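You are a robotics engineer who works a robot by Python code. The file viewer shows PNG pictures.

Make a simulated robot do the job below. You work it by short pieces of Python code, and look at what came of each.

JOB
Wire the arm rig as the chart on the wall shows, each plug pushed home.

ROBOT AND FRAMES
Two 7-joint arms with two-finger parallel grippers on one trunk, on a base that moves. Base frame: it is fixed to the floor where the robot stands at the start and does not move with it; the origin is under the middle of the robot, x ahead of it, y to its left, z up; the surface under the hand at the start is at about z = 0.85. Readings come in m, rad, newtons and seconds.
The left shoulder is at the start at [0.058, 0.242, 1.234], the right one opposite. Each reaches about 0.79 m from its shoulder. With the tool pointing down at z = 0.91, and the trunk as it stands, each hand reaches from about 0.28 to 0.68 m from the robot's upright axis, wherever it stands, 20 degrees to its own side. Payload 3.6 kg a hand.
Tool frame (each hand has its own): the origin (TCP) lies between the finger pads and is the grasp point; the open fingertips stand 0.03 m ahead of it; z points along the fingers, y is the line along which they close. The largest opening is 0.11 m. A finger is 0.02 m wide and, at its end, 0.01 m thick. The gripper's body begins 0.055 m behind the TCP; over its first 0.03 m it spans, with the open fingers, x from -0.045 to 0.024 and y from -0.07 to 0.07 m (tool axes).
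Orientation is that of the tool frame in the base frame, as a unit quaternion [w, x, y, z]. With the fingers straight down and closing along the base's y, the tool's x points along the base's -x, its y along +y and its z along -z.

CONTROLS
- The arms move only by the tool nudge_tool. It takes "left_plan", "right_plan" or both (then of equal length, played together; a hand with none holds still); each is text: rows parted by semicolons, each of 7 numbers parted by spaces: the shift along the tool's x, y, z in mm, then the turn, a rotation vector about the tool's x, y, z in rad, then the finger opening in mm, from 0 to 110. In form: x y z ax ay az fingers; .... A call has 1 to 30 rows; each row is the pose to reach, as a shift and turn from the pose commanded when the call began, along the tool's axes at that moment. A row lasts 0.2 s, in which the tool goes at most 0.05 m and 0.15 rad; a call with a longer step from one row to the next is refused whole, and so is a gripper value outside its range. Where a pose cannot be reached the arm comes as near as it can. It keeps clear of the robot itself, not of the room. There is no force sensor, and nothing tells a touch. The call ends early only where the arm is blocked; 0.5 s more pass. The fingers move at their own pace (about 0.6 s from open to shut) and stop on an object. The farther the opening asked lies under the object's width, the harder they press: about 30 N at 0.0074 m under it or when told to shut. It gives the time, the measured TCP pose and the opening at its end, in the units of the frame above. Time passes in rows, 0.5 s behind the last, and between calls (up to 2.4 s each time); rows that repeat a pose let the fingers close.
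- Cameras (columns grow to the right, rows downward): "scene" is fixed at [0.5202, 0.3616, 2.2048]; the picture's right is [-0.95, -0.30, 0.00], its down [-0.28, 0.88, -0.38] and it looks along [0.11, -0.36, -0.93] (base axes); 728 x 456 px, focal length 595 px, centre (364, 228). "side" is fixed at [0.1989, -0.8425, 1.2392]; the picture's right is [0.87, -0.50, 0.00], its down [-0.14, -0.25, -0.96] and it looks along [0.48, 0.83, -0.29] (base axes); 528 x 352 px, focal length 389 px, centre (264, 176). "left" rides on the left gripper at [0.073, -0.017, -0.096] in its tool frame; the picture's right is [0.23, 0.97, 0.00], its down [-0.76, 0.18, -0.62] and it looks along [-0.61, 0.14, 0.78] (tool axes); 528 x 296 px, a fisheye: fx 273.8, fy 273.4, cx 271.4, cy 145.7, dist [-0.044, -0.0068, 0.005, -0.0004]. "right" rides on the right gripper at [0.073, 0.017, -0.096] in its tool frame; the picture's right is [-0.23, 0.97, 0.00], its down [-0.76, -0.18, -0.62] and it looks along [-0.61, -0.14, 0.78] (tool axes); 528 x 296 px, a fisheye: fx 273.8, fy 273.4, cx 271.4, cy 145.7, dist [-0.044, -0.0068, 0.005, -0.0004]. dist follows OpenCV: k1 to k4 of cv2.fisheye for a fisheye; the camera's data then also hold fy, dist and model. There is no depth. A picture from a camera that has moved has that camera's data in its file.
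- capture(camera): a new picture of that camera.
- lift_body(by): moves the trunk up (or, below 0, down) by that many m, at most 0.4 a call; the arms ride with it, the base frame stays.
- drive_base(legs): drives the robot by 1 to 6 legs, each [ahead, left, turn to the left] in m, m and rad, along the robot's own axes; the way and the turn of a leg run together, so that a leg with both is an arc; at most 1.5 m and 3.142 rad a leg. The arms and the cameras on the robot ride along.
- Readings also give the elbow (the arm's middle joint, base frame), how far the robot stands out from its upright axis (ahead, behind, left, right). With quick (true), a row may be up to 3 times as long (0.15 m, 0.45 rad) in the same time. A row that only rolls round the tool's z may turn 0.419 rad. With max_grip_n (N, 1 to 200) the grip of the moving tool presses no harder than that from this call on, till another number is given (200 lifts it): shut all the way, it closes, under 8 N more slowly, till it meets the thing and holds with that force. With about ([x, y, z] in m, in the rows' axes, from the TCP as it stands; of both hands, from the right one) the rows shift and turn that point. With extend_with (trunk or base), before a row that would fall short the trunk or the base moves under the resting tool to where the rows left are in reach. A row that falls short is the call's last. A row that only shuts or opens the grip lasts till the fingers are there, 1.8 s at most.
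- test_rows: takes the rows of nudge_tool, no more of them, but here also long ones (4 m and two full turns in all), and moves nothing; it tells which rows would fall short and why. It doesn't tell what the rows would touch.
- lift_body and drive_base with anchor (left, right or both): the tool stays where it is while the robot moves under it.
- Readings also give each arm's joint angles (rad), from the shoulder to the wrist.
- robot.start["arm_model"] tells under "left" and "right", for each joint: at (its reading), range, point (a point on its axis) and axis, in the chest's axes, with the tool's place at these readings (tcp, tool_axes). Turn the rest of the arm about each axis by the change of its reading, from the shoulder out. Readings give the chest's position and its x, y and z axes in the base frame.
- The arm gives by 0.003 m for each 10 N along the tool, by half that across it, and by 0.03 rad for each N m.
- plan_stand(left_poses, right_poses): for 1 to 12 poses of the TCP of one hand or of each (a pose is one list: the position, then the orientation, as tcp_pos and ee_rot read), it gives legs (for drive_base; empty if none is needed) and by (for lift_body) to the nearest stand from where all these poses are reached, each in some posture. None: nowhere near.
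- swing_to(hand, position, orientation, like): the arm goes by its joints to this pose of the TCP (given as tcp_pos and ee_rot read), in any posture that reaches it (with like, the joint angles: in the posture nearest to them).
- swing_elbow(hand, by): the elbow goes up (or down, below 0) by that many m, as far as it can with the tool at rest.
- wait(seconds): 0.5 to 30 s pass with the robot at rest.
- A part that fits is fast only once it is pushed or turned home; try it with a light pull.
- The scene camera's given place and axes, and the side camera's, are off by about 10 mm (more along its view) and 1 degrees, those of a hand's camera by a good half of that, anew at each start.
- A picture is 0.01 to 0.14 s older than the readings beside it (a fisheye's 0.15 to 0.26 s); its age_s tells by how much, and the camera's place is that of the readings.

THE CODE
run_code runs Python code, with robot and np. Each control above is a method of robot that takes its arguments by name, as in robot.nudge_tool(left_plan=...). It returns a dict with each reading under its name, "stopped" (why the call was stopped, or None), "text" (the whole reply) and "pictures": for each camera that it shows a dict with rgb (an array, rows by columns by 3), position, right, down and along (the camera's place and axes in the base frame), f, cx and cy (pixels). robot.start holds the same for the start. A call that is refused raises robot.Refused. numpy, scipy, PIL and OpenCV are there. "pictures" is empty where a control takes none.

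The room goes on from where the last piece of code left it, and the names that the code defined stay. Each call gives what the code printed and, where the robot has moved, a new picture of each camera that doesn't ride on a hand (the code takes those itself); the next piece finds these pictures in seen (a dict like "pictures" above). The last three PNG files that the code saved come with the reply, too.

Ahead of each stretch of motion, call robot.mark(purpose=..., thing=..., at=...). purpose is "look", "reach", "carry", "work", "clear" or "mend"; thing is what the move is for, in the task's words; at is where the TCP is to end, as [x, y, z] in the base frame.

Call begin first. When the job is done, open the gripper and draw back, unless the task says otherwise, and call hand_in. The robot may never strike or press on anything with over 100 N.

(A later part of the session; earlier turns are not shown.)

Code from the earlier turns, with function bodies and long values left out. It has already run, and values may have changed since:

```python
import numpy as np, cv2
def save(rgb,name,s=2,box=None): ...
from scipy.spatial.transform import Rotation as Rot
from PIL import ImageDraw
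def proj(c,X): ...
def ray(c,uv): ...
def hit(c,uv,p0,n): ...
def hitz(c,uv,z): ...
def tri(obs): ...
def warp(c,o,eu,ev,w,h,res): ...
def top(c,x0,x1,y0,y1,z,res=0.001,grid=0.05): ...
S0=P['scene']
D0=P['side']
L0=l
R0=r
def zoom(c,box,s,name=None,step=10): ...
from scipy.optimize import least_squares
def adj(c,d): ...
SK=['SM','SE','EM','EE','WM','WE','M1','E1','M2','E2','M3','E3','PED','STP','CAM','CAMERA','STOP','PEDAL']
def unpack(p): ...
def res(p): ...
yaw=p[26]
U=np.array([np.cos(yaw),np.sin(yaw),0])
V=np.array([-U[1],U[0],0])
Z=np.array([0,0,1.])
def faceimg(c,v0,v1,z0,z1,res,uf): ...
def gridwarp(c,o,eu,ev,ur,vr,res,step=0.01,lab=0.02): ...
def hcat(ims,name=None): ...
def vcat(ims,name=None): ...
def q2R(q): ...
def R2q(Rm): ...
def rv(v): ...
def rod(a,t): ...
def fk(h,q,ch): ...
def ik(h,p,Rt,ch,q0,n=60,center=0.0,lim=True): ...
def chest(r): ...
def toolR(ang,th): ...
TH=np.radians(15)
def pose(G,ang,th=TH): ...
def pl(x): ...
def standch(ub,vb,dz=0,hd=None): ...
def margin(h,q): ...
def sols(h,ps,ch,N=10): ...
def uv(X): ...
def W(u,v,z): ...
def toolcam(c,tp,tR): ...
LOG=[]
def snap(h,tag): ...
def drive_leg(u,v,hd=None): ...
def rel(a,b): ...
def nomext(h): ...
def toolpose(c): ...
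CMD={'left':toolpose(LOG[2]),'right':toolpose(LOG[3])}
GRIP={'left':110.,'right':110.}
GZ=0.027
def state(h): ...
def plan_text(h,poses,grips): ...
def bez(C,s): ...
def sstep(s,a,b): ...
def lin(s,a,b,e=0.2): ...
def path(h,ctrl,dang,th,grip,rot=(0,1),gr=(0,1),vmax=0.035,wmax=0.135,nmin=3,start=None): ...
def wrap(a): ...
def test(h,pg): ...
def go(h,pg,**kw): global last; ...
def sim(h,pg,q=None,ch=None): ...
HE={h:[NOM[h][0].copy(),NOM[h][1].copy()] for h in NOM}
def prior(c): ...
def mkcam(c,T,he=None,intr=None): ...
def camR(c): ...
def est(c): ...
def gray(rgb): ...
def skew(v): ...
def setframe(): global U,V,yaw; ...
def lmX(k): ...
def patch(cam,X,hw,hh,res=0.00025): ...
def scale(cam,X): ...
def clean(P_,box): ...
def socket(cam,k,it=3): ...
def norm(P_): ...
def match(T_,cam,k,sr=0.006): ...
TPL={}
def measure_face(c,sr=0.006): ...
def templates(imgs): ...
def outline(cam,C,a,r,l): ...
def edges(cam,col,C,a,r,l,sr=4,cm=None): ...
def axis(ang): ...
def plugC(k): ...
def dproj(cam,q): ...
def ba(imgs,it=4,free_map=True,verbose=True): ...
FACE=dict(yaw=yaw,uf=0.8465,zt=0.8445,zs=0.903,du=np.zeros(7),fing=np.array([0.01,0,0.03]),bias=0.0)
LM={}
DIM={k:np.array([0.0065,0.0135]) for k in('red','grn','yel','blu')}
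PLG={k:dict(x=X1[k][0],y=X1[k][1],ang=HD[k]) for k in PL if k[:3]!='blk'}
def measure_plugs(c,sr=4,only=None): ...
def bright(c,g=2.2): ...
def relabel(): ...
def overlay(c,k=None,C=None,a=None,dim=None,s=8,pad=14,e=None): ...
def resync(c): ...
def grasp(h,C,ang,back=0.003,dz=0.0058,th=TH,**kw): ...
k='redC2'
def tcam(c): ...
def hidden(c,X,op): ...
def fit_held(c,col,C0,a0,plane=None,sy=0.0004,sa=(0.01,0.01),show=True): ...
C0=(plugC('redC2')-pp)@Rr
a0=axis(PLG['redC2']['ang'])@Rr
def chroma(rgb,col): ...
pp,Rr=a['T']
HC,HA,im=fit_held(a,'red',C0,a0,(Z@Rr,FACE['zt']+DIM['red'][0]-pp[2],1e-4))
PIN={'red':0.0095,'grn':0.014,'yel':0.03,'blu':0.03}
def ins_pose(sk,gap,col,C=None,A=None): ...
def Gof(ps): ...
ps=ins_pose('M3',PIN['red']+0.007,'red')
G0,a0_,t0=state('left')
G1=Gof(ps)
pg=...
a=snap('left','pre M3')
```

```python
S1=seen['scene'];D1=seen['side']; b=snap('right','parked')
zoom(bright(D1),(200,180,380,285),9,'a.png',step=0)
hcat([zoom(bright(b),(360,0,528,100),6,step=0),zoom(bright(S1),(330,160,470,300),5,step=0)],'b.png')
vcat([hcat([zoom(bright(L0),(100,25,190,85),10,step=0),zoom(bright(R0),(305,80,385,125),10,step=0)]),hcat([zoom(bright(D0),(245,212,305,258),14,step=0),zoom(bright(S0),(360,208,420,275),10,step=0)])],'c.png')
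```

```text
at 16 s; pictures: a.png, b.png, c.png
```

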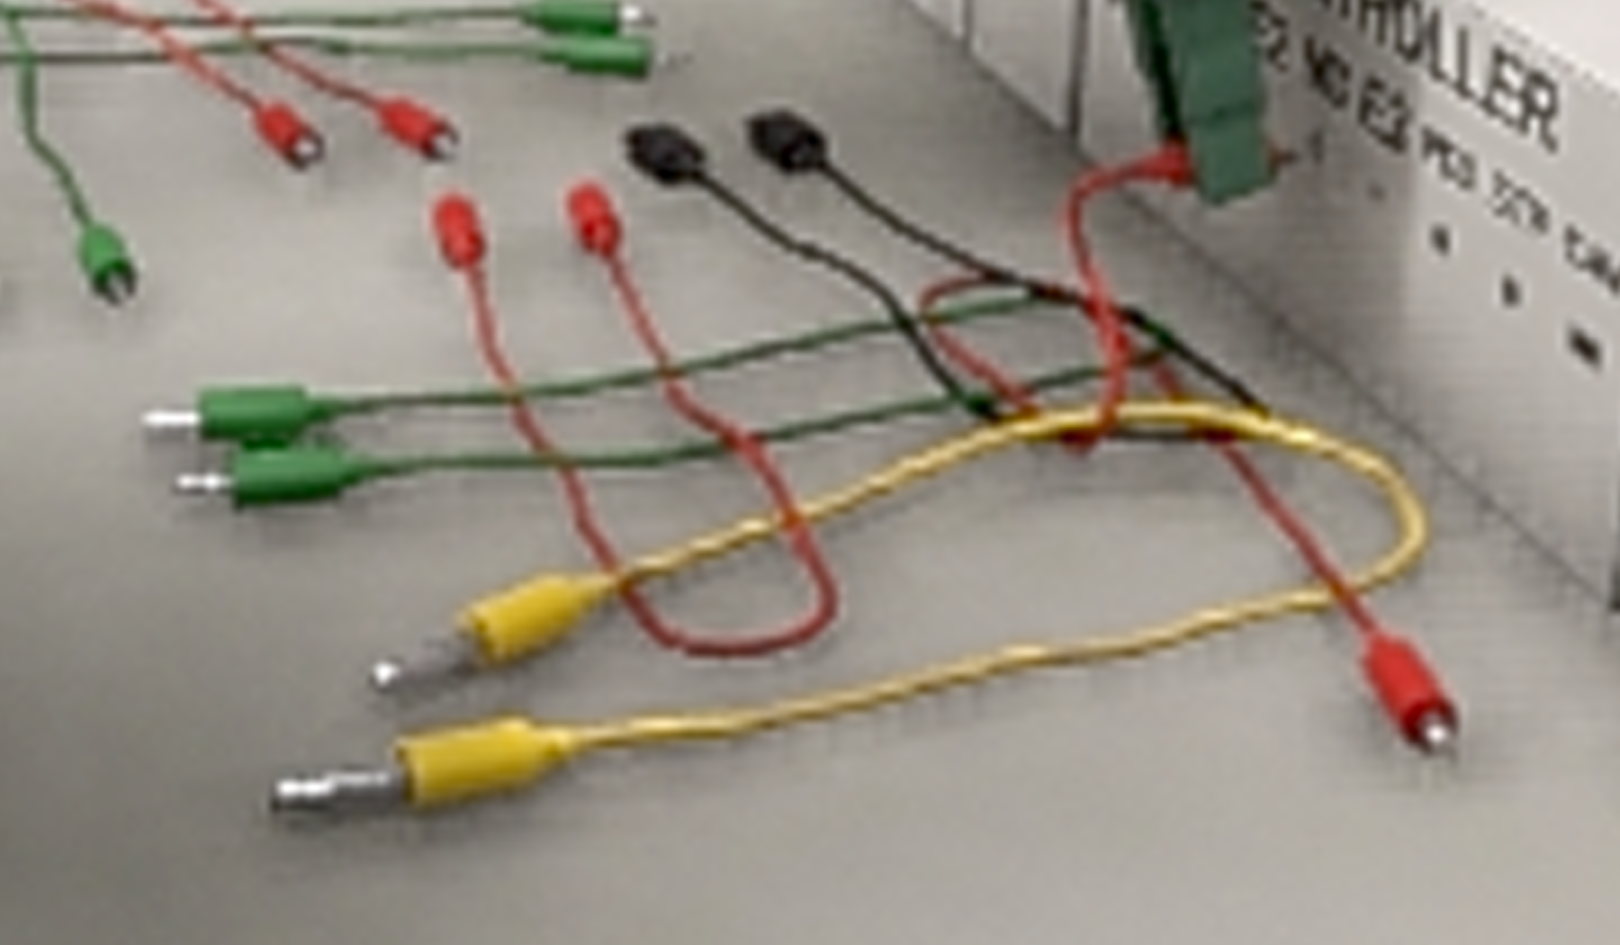

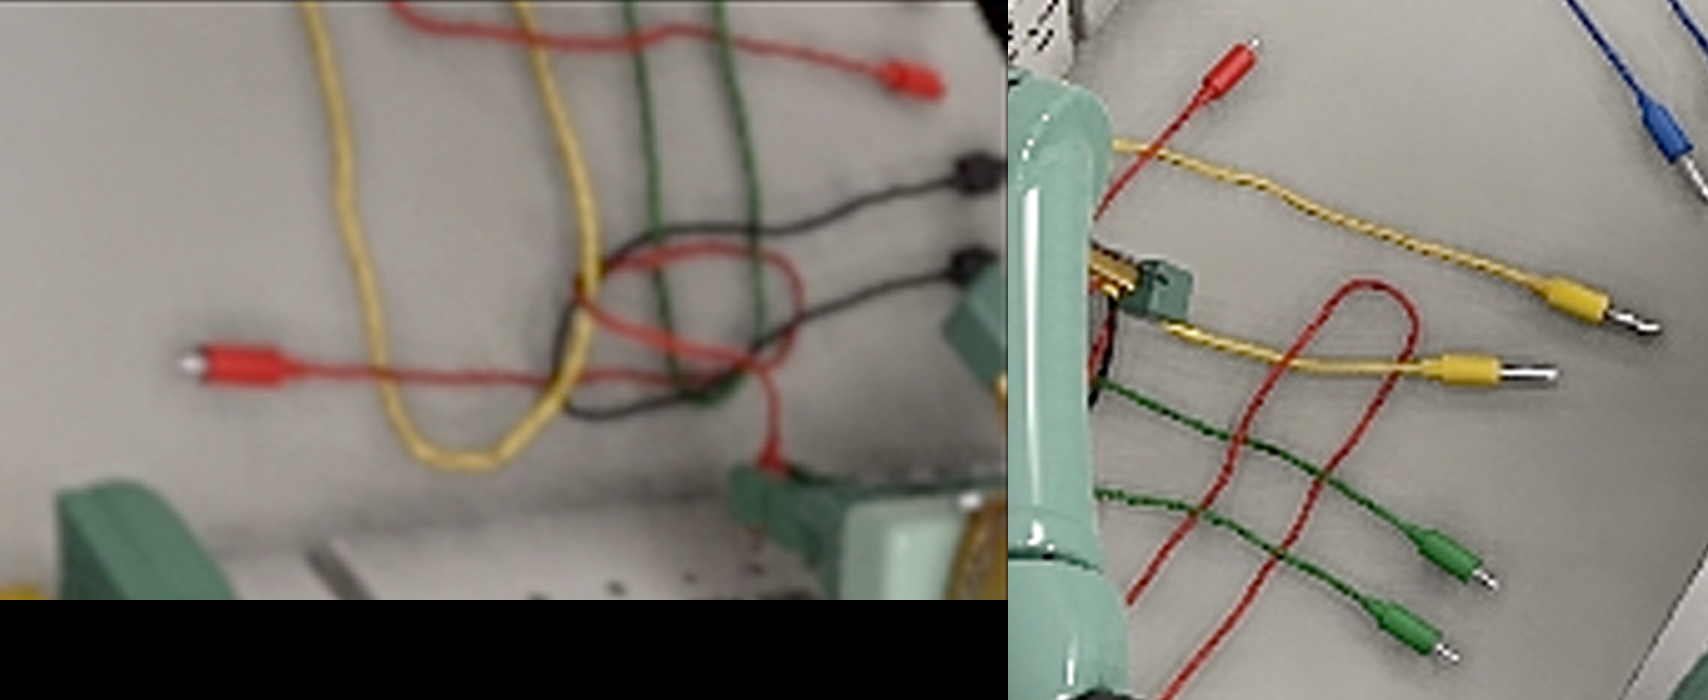

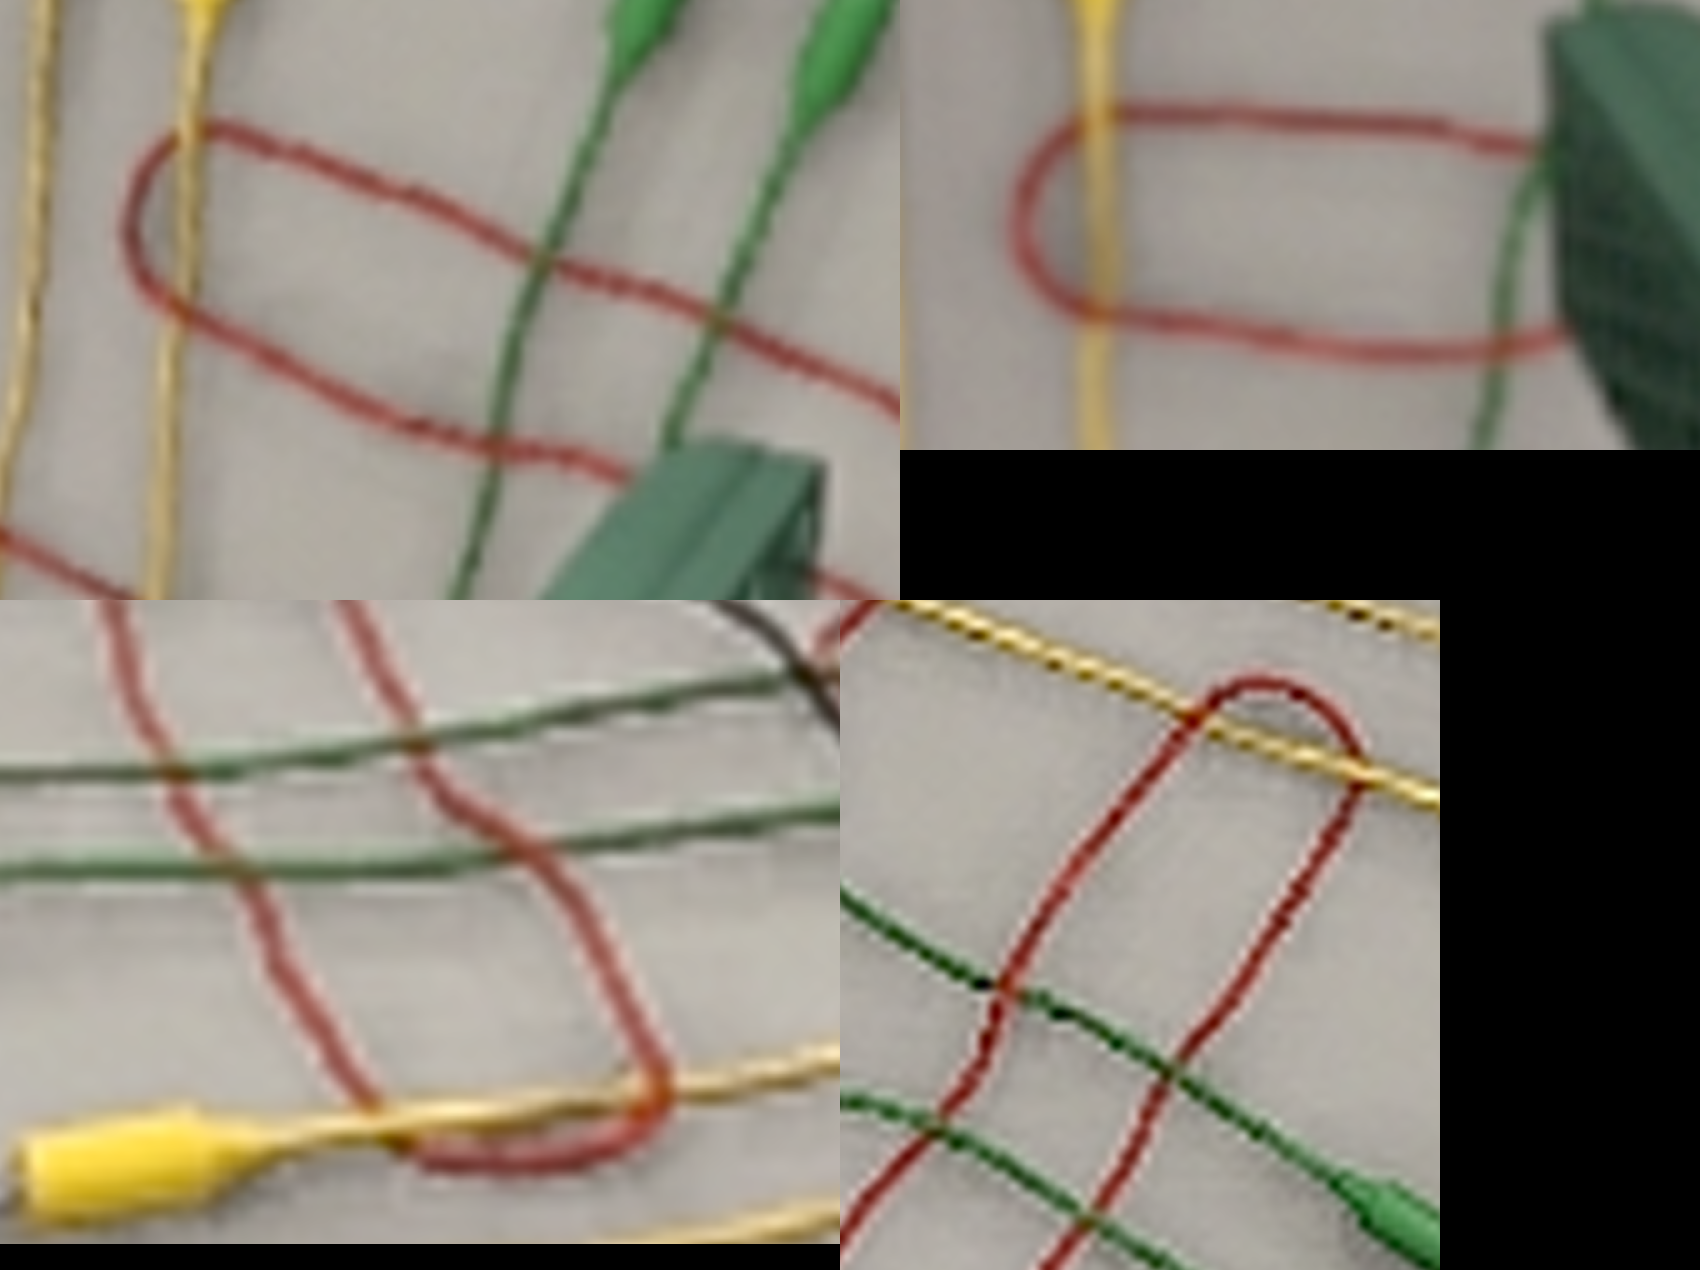

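```python
a=LOG[7]; LOG[8]['pl']={}
ba(LOG,it=5,verbose=False)
for rep in range(2):
    for k in SK: LM['l'+k].update(v=LM[k]['v'],z=FACE['zs']+0.022)
    for k in LM:
        if k[0]=='t': LM[k]['z']=FACE['zs']+0.05
    templates(LOG)
    for c in LOG: measure_face(c)
    ba(LOG,it=6,verbose=rep==1)
print({k:(v[1],round(v[2],2)) for k,v in TPL.items()})
for c in LOG[4:]: print(c['i'],{k:tuple(v.round(1).tolist()) for k,v in c['rlm'].items()},((c['T'][0]-prior(c)[0])*1e3).round(1))
print({k:round(LM[k]['v']*1e3,1) for k in SK})
g=LOG[6]; pp,Rr=g['T']; print('G over table',((pp+GZ*Rr[:,2])[2]-FACE['zt'])*1e3)
HC,HA,im1=fit_held(g,'red',C0,a0,(Z@Rr,FACE['zt']+DIM['red'][0]-pp[2],1e-4))
up=np.cross(HA,[0,1,0]); HC_,HA_,im2=fit_held(a,'red',HC,HA,(up,up@HC,1e-4))
def report(c,sk,col,C=None,A=None):
    C=HC if C is None else C; A=HA if A is None else A; pp,Rr=c['T']; sh=pp+Rr@(C+A*DIM[col][1]); tip=sh+Rr@A*PIN[col]
    print('shoulder-socket uvz mm',(uv(sh-lmX(sk))*1e3).round(2),'tip',(uv(tip-lmX(sk))*1e3).round(2),'axis',uv(Rr@A).round(3),'| vs cmd',(uv(pp-CMD[c['hand']][0])*1e3).round(1))
report(a,'M3','red')
def difft(c1,c2,box=(255,70,310,145),s=9): return hcat([zoom(bright(c1),box,s,step=0),zoom(bright(c2),box,s,step=0)])
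hcat([im2,difft(g,a)],'a.png')
gridwarp(est(a),lmX('M3'),-V,-Z,(-.17,.17),(-.06,.04),0.0002).save('b.png')
```

```text
{'lm': (94, 0.033), 'pl': (1688, 0.266), 'fing': (28, 0.346)}
yaw -15.115 uf 0.8398 zt 0.8508 zs 0.9092 (zs-zt 0.0584) bias -0.35 sd [0.0013 0.0004 0.0007] du [ 0.      0.      0.0476  0.     -0.0719 -0.0896 -0.0186] fing [ 9.5563  0.6489 30.4141]
left [  75.62  -20.69 -102.92] [0.013  0.0004 0.0086] sd [0.3 0.2 0.7 1.6 2.1 0.9] [-0.1272  0.0722 -0.0006]
right [ 79.09  18.1  -97.74] [0.0082 0.0005 0.0015] sd [0.4 0.3 0.7 2.  2.2 1.2] [-0.0069  0.2179 -0.0011]
{'red': array([ 6.73, 13.22]), 'grn': array([ 6.49, 13.44]), 'yel': array([ 6.89, 12.49]), 'blu': array([ 6.58, 13.38])}
{'lE2': (4, np.float64(0.66)), 'lM3': (4, np.float64(0.74)), 'lE3': (4, np.float64(0.82)), 'lPED': (4, np.float64(0.86)), 'lCAMERA': (4, np.float64(0.74)), 't1': (4, np.float64(0.96)), 't2': (4, np.float64(0.9)), 't3': (4, np.float64(0.81)), 't4': (4, np.float64(0.71)), 'lCAM': (7, np.float64(0.92))}
4 {'M2': (0.0, -0.0), 'E2': (0.0, 0.0), 'lE2': (0.0, -0.0), 'M3': (-0.0, 0.0), 'lM3': (0.0, -0.0), 'E3': (-0.0, 0.0), 'lE3': (0.0, -0.0), 'PED': (-0.1, 0.1), 'lPED': (0.0, -0.0), 'CAMERA': (-0.3, 0.1), 'lCAMERA': (0.0, 0.0), 't1': (0.0, -0.0), 't2': (0.0, -0.0), 't3': (0.0, -0.0), 't4': (0.0, -0.0)} [ 0.5 -0.2 -0.4]
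5 {'CAMERA': (0.1, -0.1)} [0.6 0.7 1.6]
6 {'CAMERA': (-0.0, -0.1)} [ 0.7 -1.1 -0.5]
7 {'WM': (0.0, -0.0), 'WE': (0.0, -0.0), 'M1': (-0.0, 0.0), 'E1': (-0.0, 0.0), 'M2': (-0.0, 0.0), 'E3': (0.0, -0.0), 'PED': (0.1, 0.0), 'STP': (0.0, -0.0), 'CAM': (-0.1, -0.0), 'lCAM': (0.0, 0.0)} [-0.2 -0.6 -0.3]
8 {'CAM': (0.0, 0.0), 'STOP': (-0.1, 0.1), 'PEDAL': (0.0, 0.0)} [ 0.3 -0.4  0.2]
{'SM': np.float64(513.5), 'SE': np.float64(478.3), 'EM': np.float64(427.0), 'EE': np.float64(393.2), 'WM': np.float64(324.2), 'WE': np.float64(288.1), 'M1': np.float64(226.9), 'E1': np.float64(190.8), 'M2': np.float64(154.7), 'E2': np.float64(118.6), 'M3': np.float64(82.6), 'E3': np.float64(46.6), 'PED': np.float64(10.7), 'STP': np.float64(-25.4), 'CAM': np.float64(-61.4), 'CAMERA': np.float64(-140.2), 'STOP': np.float64(-236.8), 'PEDAL': np.float64(-333.0)}
G over table 4.75179897238831
held C [-1.02 -0.21 25.23] yaw/pitch [-0.007 -0.004] n 22 rms 0.33
held C [-0.62 -0.26 25.1 ] yaw/pitch [ 0.008 -0.013] n 22 rms 0.20
shoulder-socket uvz mm [-16.73  -0.48  -0.57] tip [-7.23 -0.59 -0.49] axis [ 1.    -0.011  0.009] | vs cmd [-0.5 -0.1 -0.5]
at 16 s; pictures: a.png, b.png
```

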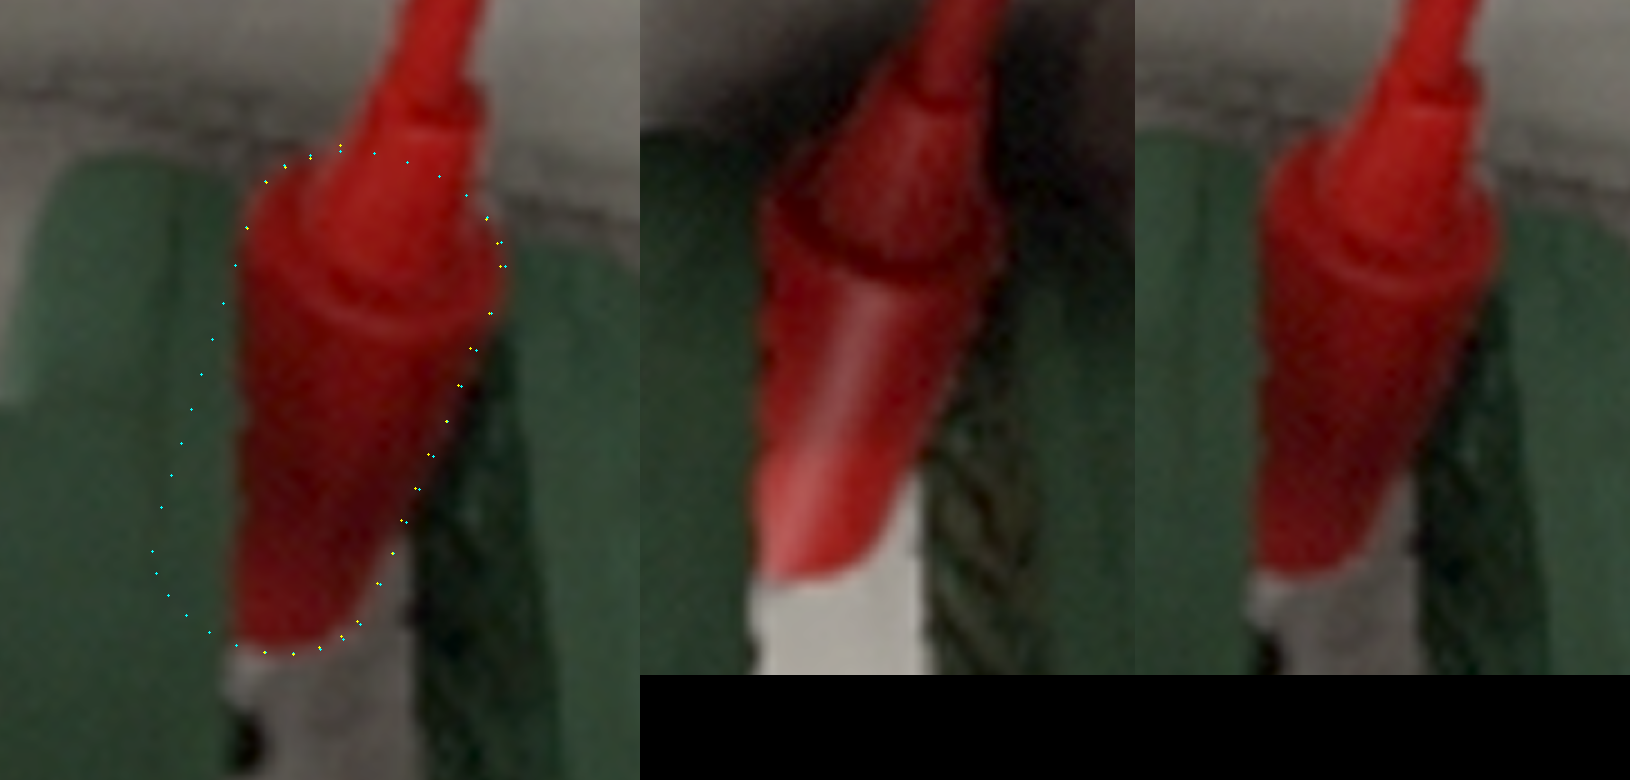

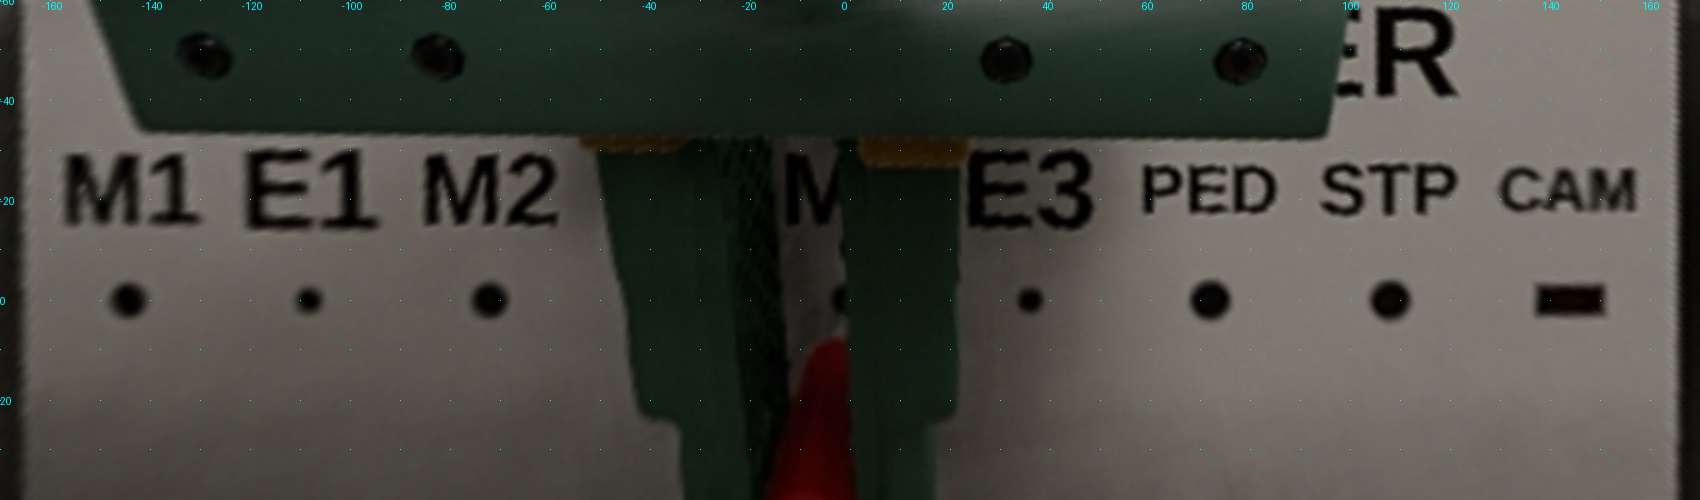

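```python
def line(h,targets,grip=None,step=0.004):
    """straight rows through tool poses"""
    ps=[];gs=[];cur=CMD[h]
    for tg in targets:
        n=max(1,int(np.ceil(np.linalg.norm(tg[0]-cur[0])/step-1e-6))); d=Rot.from_matrix(cur[1].T@tg[1]).as_rotvec()
        for i in range(1,n+1): ps.append((cur[0]+(tg[0]-cur[0])*i/n,cur[1]@rv(d*i/n))); gs.append(GRIP[h] if grip is None else grip)
        cur=tg
    return ps,gs
def locate(c,it=2,extra=None):
    """pose of one picture against the fixed map"""
    p0,R0_=prior(c); c['T']=c.get('T') or (p0,R0_)
    for _ in range(it):
        o=measure_face(c); ks=list(o)
        if not ks: c['rlm']={}; return c
        X=np.array([lmX(k) for k in ks]); px=np.array([o[k] for k in ks])
        def f(x):
            r=((proj(mkcam(c,(p0+x[:3],rv(x[3:])@R0_)),X)-px)/0.15).ravel(); return np.r_[np.sign(r)*np.sqrt(np.log1p((r/2)**2))*2,x[:3]/7e-4,x[3:]/1.3e-3]
        def f0(x): return np.r_[((proj(mkcam(c,(p0+x[:3],rv(x[3:])@R0_)),X)-px)/0.5).ravel(),x[:3]/7e-4,x[3:]/1.3e-3]
        x=least_squares(f0,np.zeros(6),x_scale=1e-3,loss='soft_l1').x; x=least_squares(f,x,x_scale=1e-3).x; c['T']=(p0+x[:3],rv(x[3:])@R0_)
    r=proj(est(c),X)-px; c['rlm']=dict(zip(ks,r)); print('located on',ks,'max res %.2f'%np.abs(r).max(),'shift',(uv(x[:3])*1e3).round(1)); return c
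HA=np.array([HA[0],0,HA[2]]); HA/=np.linalg.norm(HA); HC=np.array([-0.0009,-0.00015,0.0252])
resync(a)
robot.mark(purpose='work',thing='push red plug into M3',at=[float(x) for x in ins_pose('M3',0,'red')[0]])
go('left',line('left',[ins_pose('M3',0.013,'red'),ins_pose('M3',0.0055,'red')]))
a=locate(snap('left','in4 M3')); report(a,'M3','red')
difft(LOG[7],a,box=(245,70,320,165)).save('a.png')
```

```text
t 16.7 stopped None err uvz mm [-1.4  0.7  2.4] grip 0.0126 q [1.443, 0.483, -1.573, 1.4, 1.613, -1.52, 1.417]
located on ['WM', 'WE', 'M1', 'E1', 'M2', 'E3', 'PED', 'lPED', 'STP', 'CAM', 'lCAM'] max res 0.14 shift [-1.1 -1.  -0.4]
shoulder-socket uvz mm [-8.3  -0.28  1.4 ] tip [ 1.2  -0.3   1.41] axis [ 1.    -0.002  0.001] | vs cmd [-2.8 -0.3  1.4]
at 17 s; pictures: scene, side, a.png
```

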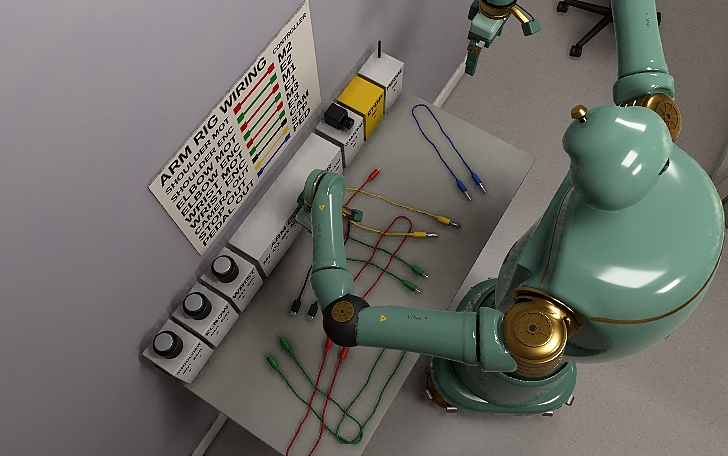

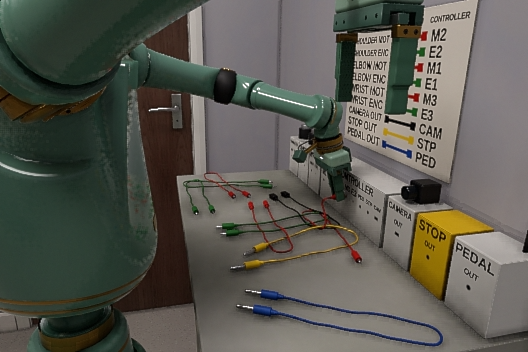

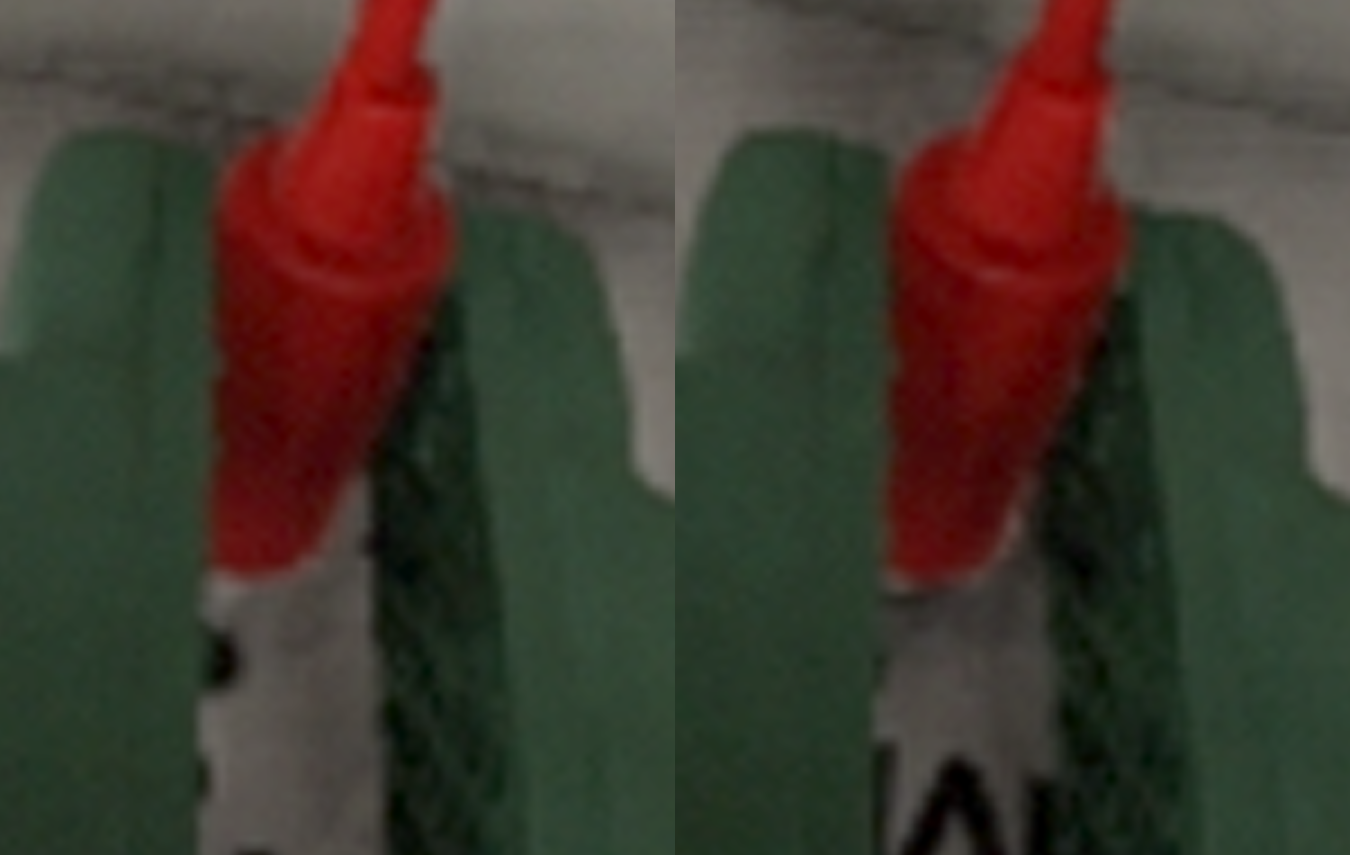

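```python
def draw3(c,curves,box,s=14,g=1.0):
    cam=est(c); im=zoom(np.clip(bright(c).astype(float)*g,0,255).astype(np.uint8),box,s,step=0); d=ImageDraw.Draw(im)
    for X,colr in curves:
        for q in proj(cam,X): x=(q[0]-box[0])*s+(s-1)/2;y=(q[1]-box[1])*s+(s-1)/2; d.ellipse([x-1,y-1,x+1,y+1],fill=colr)
    return im
def circ(C,A,r,n=28):
    e1=np.cross(A,Z);e1/=np.linalg.norm(e1);e2=np.cross(A,e1);t=np.linspace(0,2*np.pi,n,endpoint=False)[:,None]; return C+r*(e1*np.cos(t)+e2*np.sin(t))
ims=[]
for c in (LOG[6],LOG[7],a):
    pp,Rr=c['T']; A=Rr@HA; sh=pp+Rr@HC+A*DIM['red'][1]
    ims.append(draw3(c,[(circ(lmX('M3'),U,0.0035),(0,255,255)),(circ(sh+A*0.0085,A,0.00275),(255,255,0)),(circ(sh,A,0.0065),(255,0,255))],(256,115,290,155),16,1.5))
hcat(ims,'a.png')
# pin length from the side-on picture
k='redC1'; C=plugC(k); A=axis(PLG[k]['ang'])
vcat([gridwarp(est(LOG[4]),plugC(k),axis(PLG[k]['ang']),np.cross(axis(PLG[k]['ang']),(plugC(k)-est(LOG[4])['position'])/np.linalg.norm(plugC(k)-est(LOG[4])['position'])),(-.035,.03),(-.011,.011),0.00005,0.002,0.004) for k in('redC1','redC2')],'b.png')
print([ (np.array(c['tcp'])-CMD['left'][0]) for c in [a]], uv(toolpose(a)[0]-CMD['left'][0])*1e3, Rot.from_matrix(CMD['left'][1].T@a['T'][1]).as_rotvec())
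```

```text
[array([-0.0012,  0.001 ,  0.0024])] [-2.0852  0.699   1.205 ] [-0.0013 -0.0014  0.0025]
at 17 s; pictures: a.png, b.png
```

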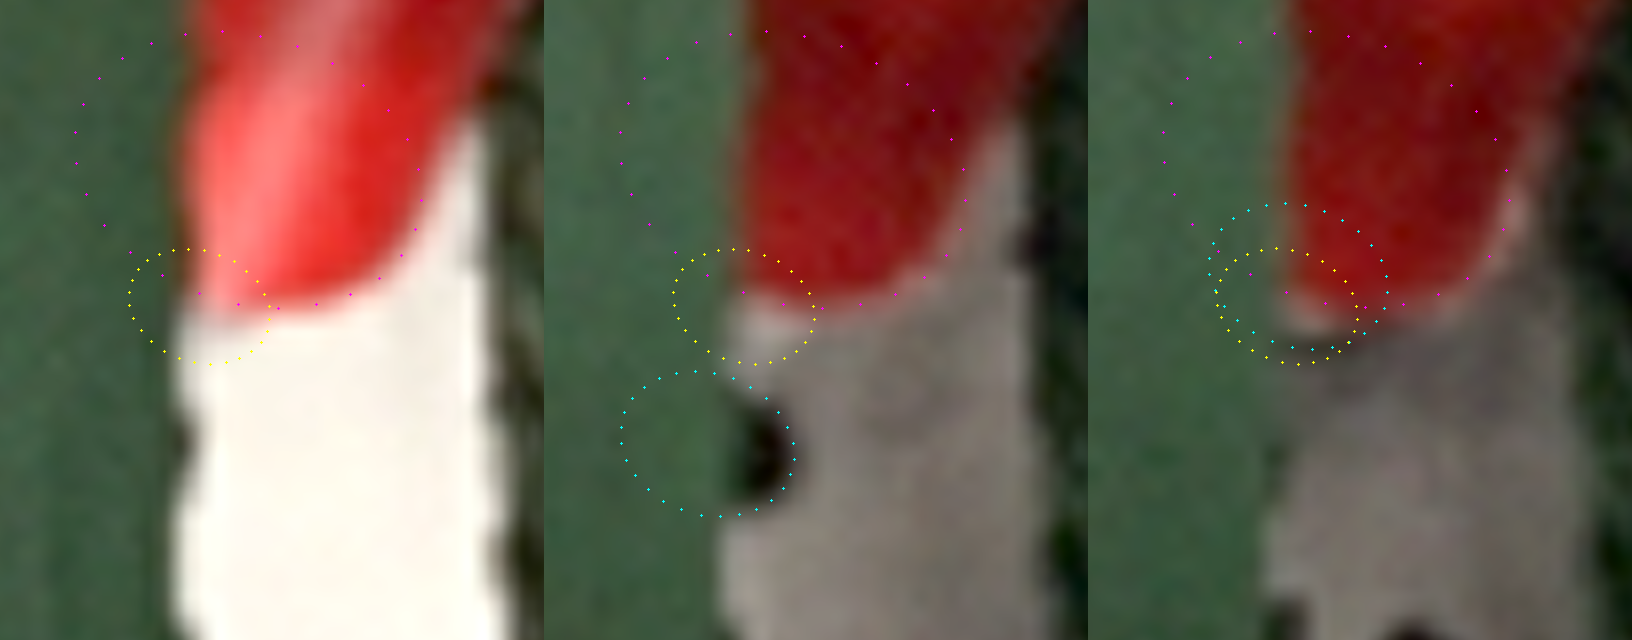

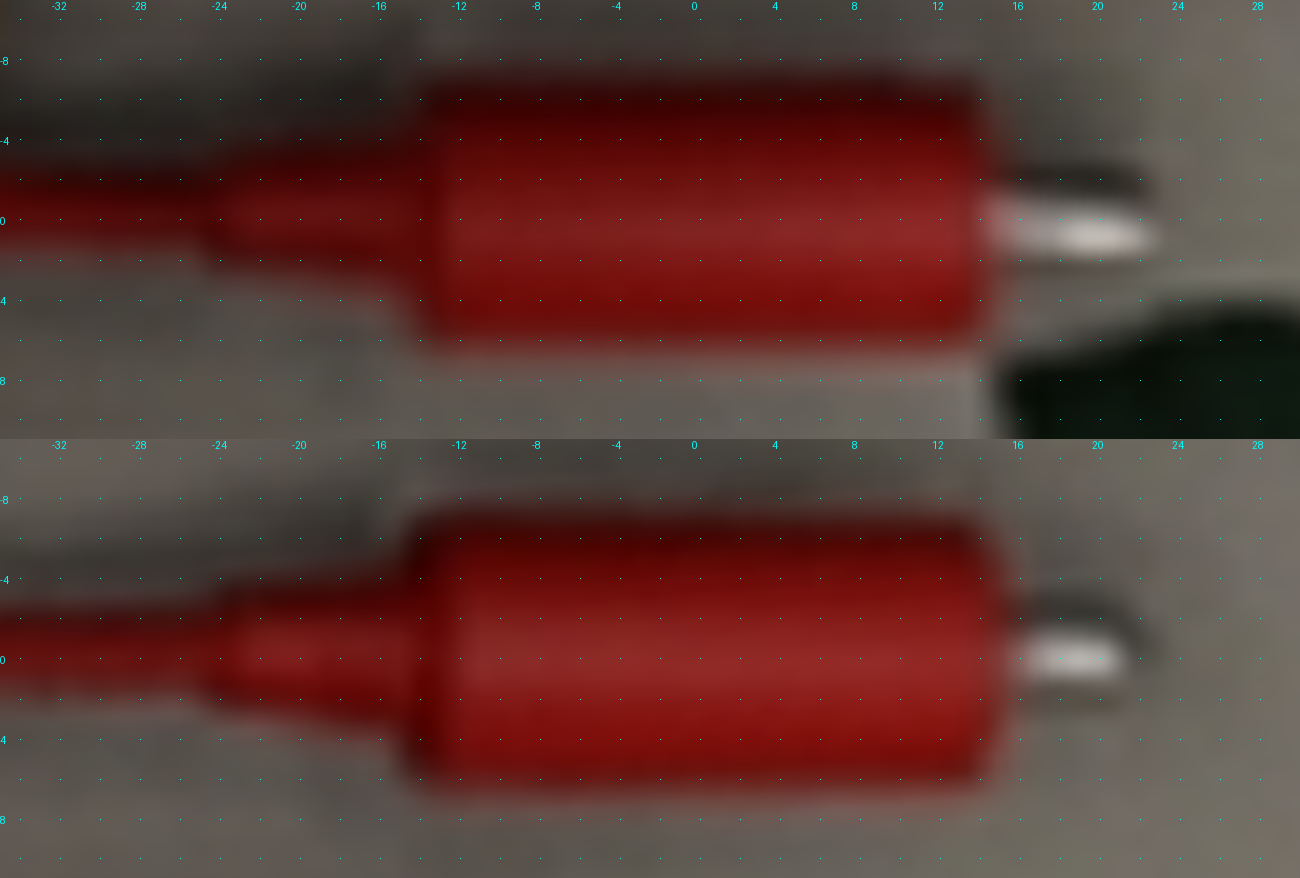

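```python
HC=np.array([-0.0018,0.0,0.0267]); DIM['red']=np.array([0.0066,0.0132])
go('left',line('left',[ins_pose('M3',0.0045,'red'),ins_pose('M3',-0.003,'red')],step=0.003))
a=locate(snap('left','home M3')); report(a,'M3','red'); print(Rot.from_matrix(CMD['left'][1].T@a['T'][1]).as_rotvec())
hcat([difft(LOG[9],a,box=(245,70,320,165),s=7),zoom(bright(seen['side']),(310,175,365,215),12,step=0)],'a.png')
```

```text
t 18.2 stopped None err uvz mm [-3.2 -0.3  1.2] grip 0.0126 q [1.443, 0.469, -1.564, 1.358, 1.63, -1.52, 1.386]
located on ['WM', 'WE', 'M1', 'E1', 'M2', 'E3', 'PED', 'lPED', 'STP', 'CAM', 'lCAM'] max res 0.15 shift [-0.9 -0.5 -0.5]
shoulder-socket uvz mm [-0.88 -0.08  0.34] tip [ 8.62 -0.08  0.25] axis [ 1.    0.   -0.01] | vs cmd [-3.6 -0.   0.5]
[ 0.0028  0.0097 -0.0008]
at 18 s; pictures: scene, side, a.png
```

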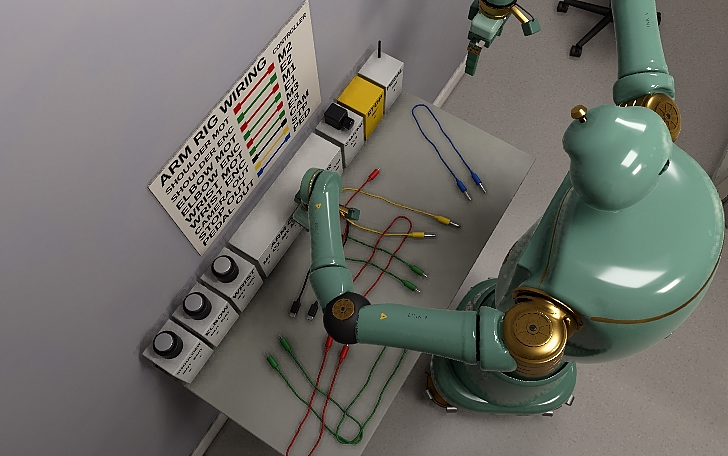

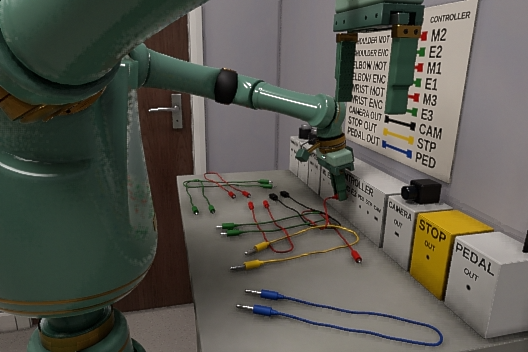

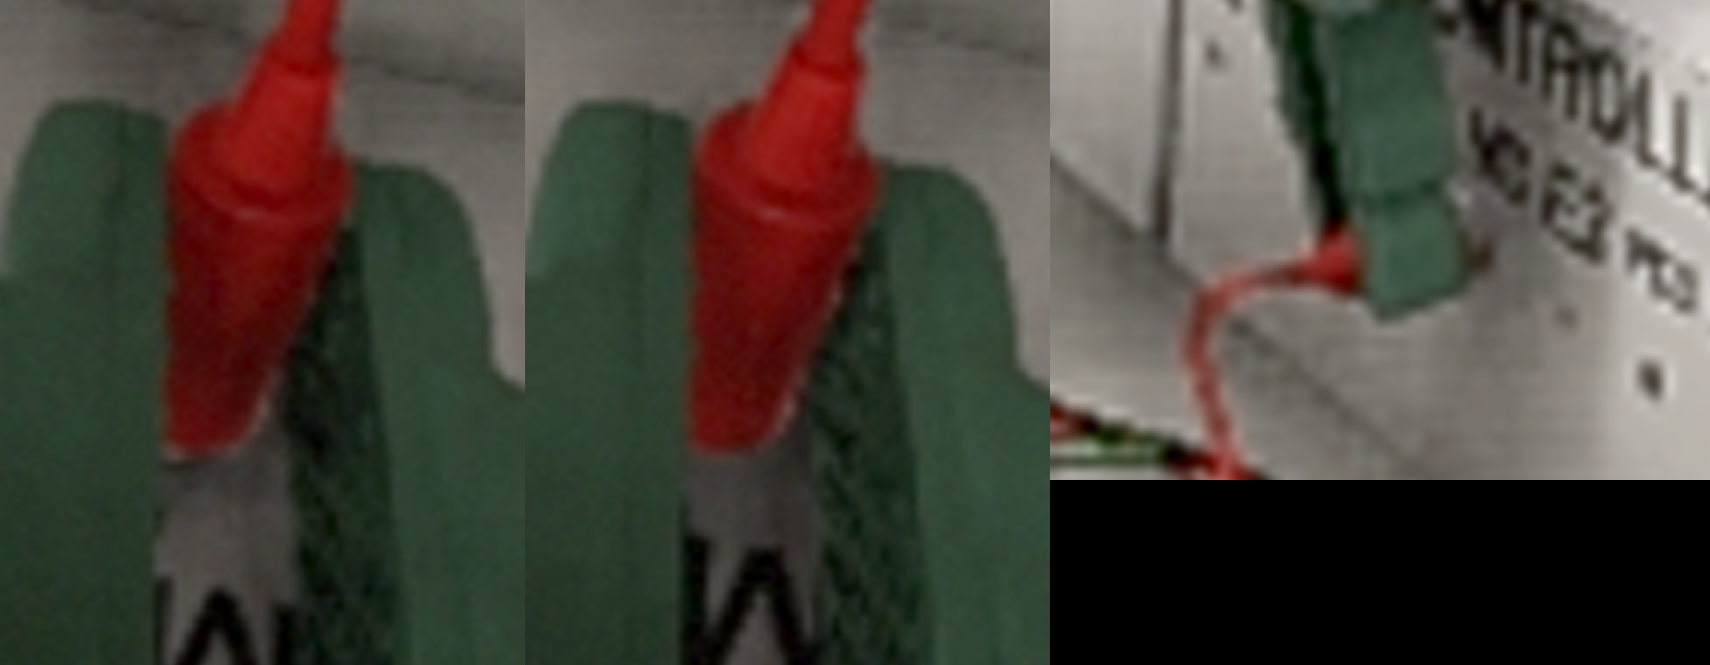

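```python
go('left',line('left',[ins_pose('M3',-0.0055,'red')],step=0.003))
a=locate(snap('left','home2 M3')); report(a,'M3','red'); print(Rot.from_matrix(CMD['left'][1].T@a['T'][1]).as_rotvec())
up=np.cross(HA,[0,1,0])
for c in LOG[7],LOG[9],LOG[10],a: fit_held(c,'red',HC,HA,(up,up@HC,1e-4),show=False)
hcat([difft(LOG[10],a,box=(245,70,320,165),s=7),zoom(bright(seen['side']),(310,175,365,215),12,step=0)],'a.png')
```

```text
t 18.7 stopped None err uvz mm [-5.4 -0.2  1.3] grip 0.0126 q [1.443, 0.464, -1.562, 1.346, 1.635, -1.52, 1.377]
located on ['WM', 'WE', 'M1', 'E1', 'M2', 'E3', 'PED', 'lPED', 'STP', 'CAM', 'lCAM'] max res 0.23 shift [-0.2  0.5 -0.3]
shoulder-socket uvz mm [-0.44 -0.08  0.34] tip [ 9.06 -0.09  0.22] axis [ 1.    -0.001 -0.013] | vs cmd [-5.6  0.   0.6]
[0.0032 0.0132 0.    ]
held C [-1.15  0.16 26.49] yaw/pitch [ 0.009 -0.017] n 22 rms 0.29
held C [-1.4   0.22 26.56] yaw/pitch [ 0.012 -0.02 ] n 20 rms 0.30
held C [-1.49  0.3  26.58] yaw/pitch [ 0.014 -0.02 ] n 21 rms 0.30
held C [-1.52  0.29 26.59] yaw/pitch [ 0.012 -0.017] n 20 rms 0.26
at 19 s; pictures: scene, side, a.png
```

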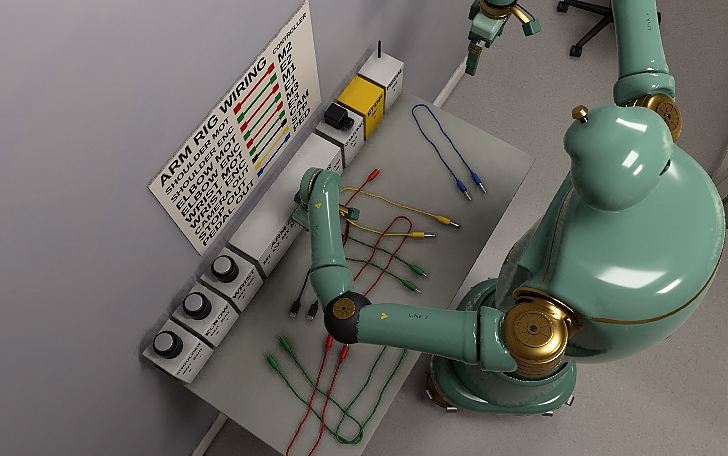

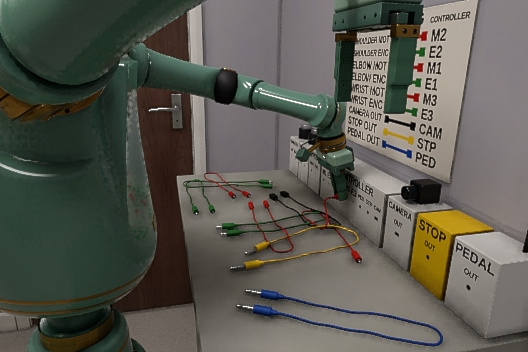

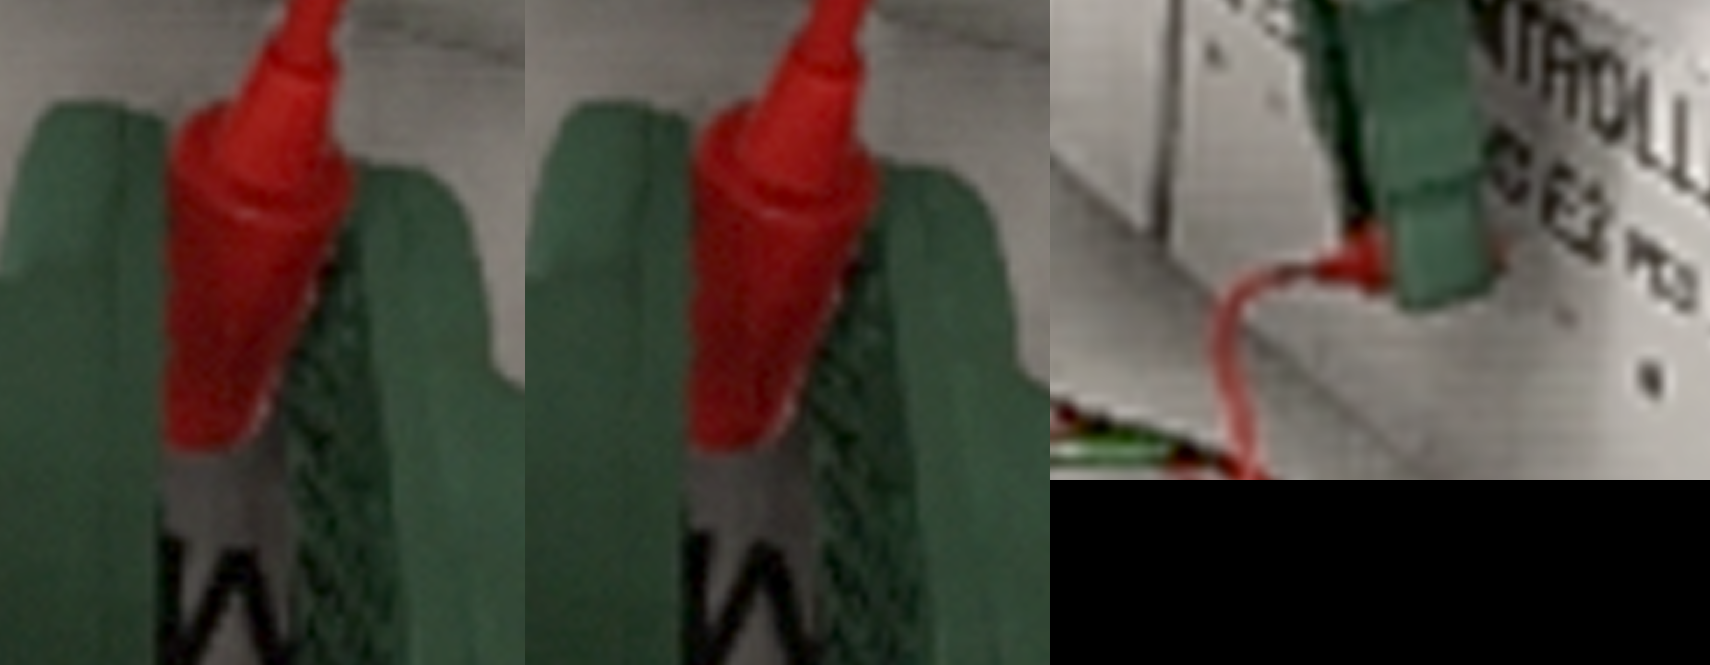

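```python
robot.mark(purpose='work',thing='light pull on the red plug in M3',at=[float(x) for x in ins_pose('M3',0.0004,'red')[0]])
go('left',line('left',[ins_pose('M3',0.0018,'red')],step=0.004))
a=locate(snap('left','pull M3')); report(a,'M3','red'); print(Rot.from_matrix(CMD['left'][1].T@a['T'][1]).as_rotvec())
```

```text
t 19.3 stopped None err uvz mm [ 1.6 -0.2  1. ] grip 0.0126 q [1.442, 0.48, -1.564, 1.379, 1.618, -1.513, 1.395]
located on ['WM', 'WE', 'M1', 'E1', 'M2', 'E3', 'PED', 'lPED', 'STP', 'lCAM'] max res 0.08 shift [-0.4 -0.   0.1]
shoulder-socket uvz mm [-0.41 -0.04  0.32] tip [ 9.09 -0.06  0.3 ] axis [ 1.    -0.002 -0.002] | vs cmd [1.4 0.1 0.4]
[0.0044 0.002  0.0009]
at 19 s; pictures: scene, side
```

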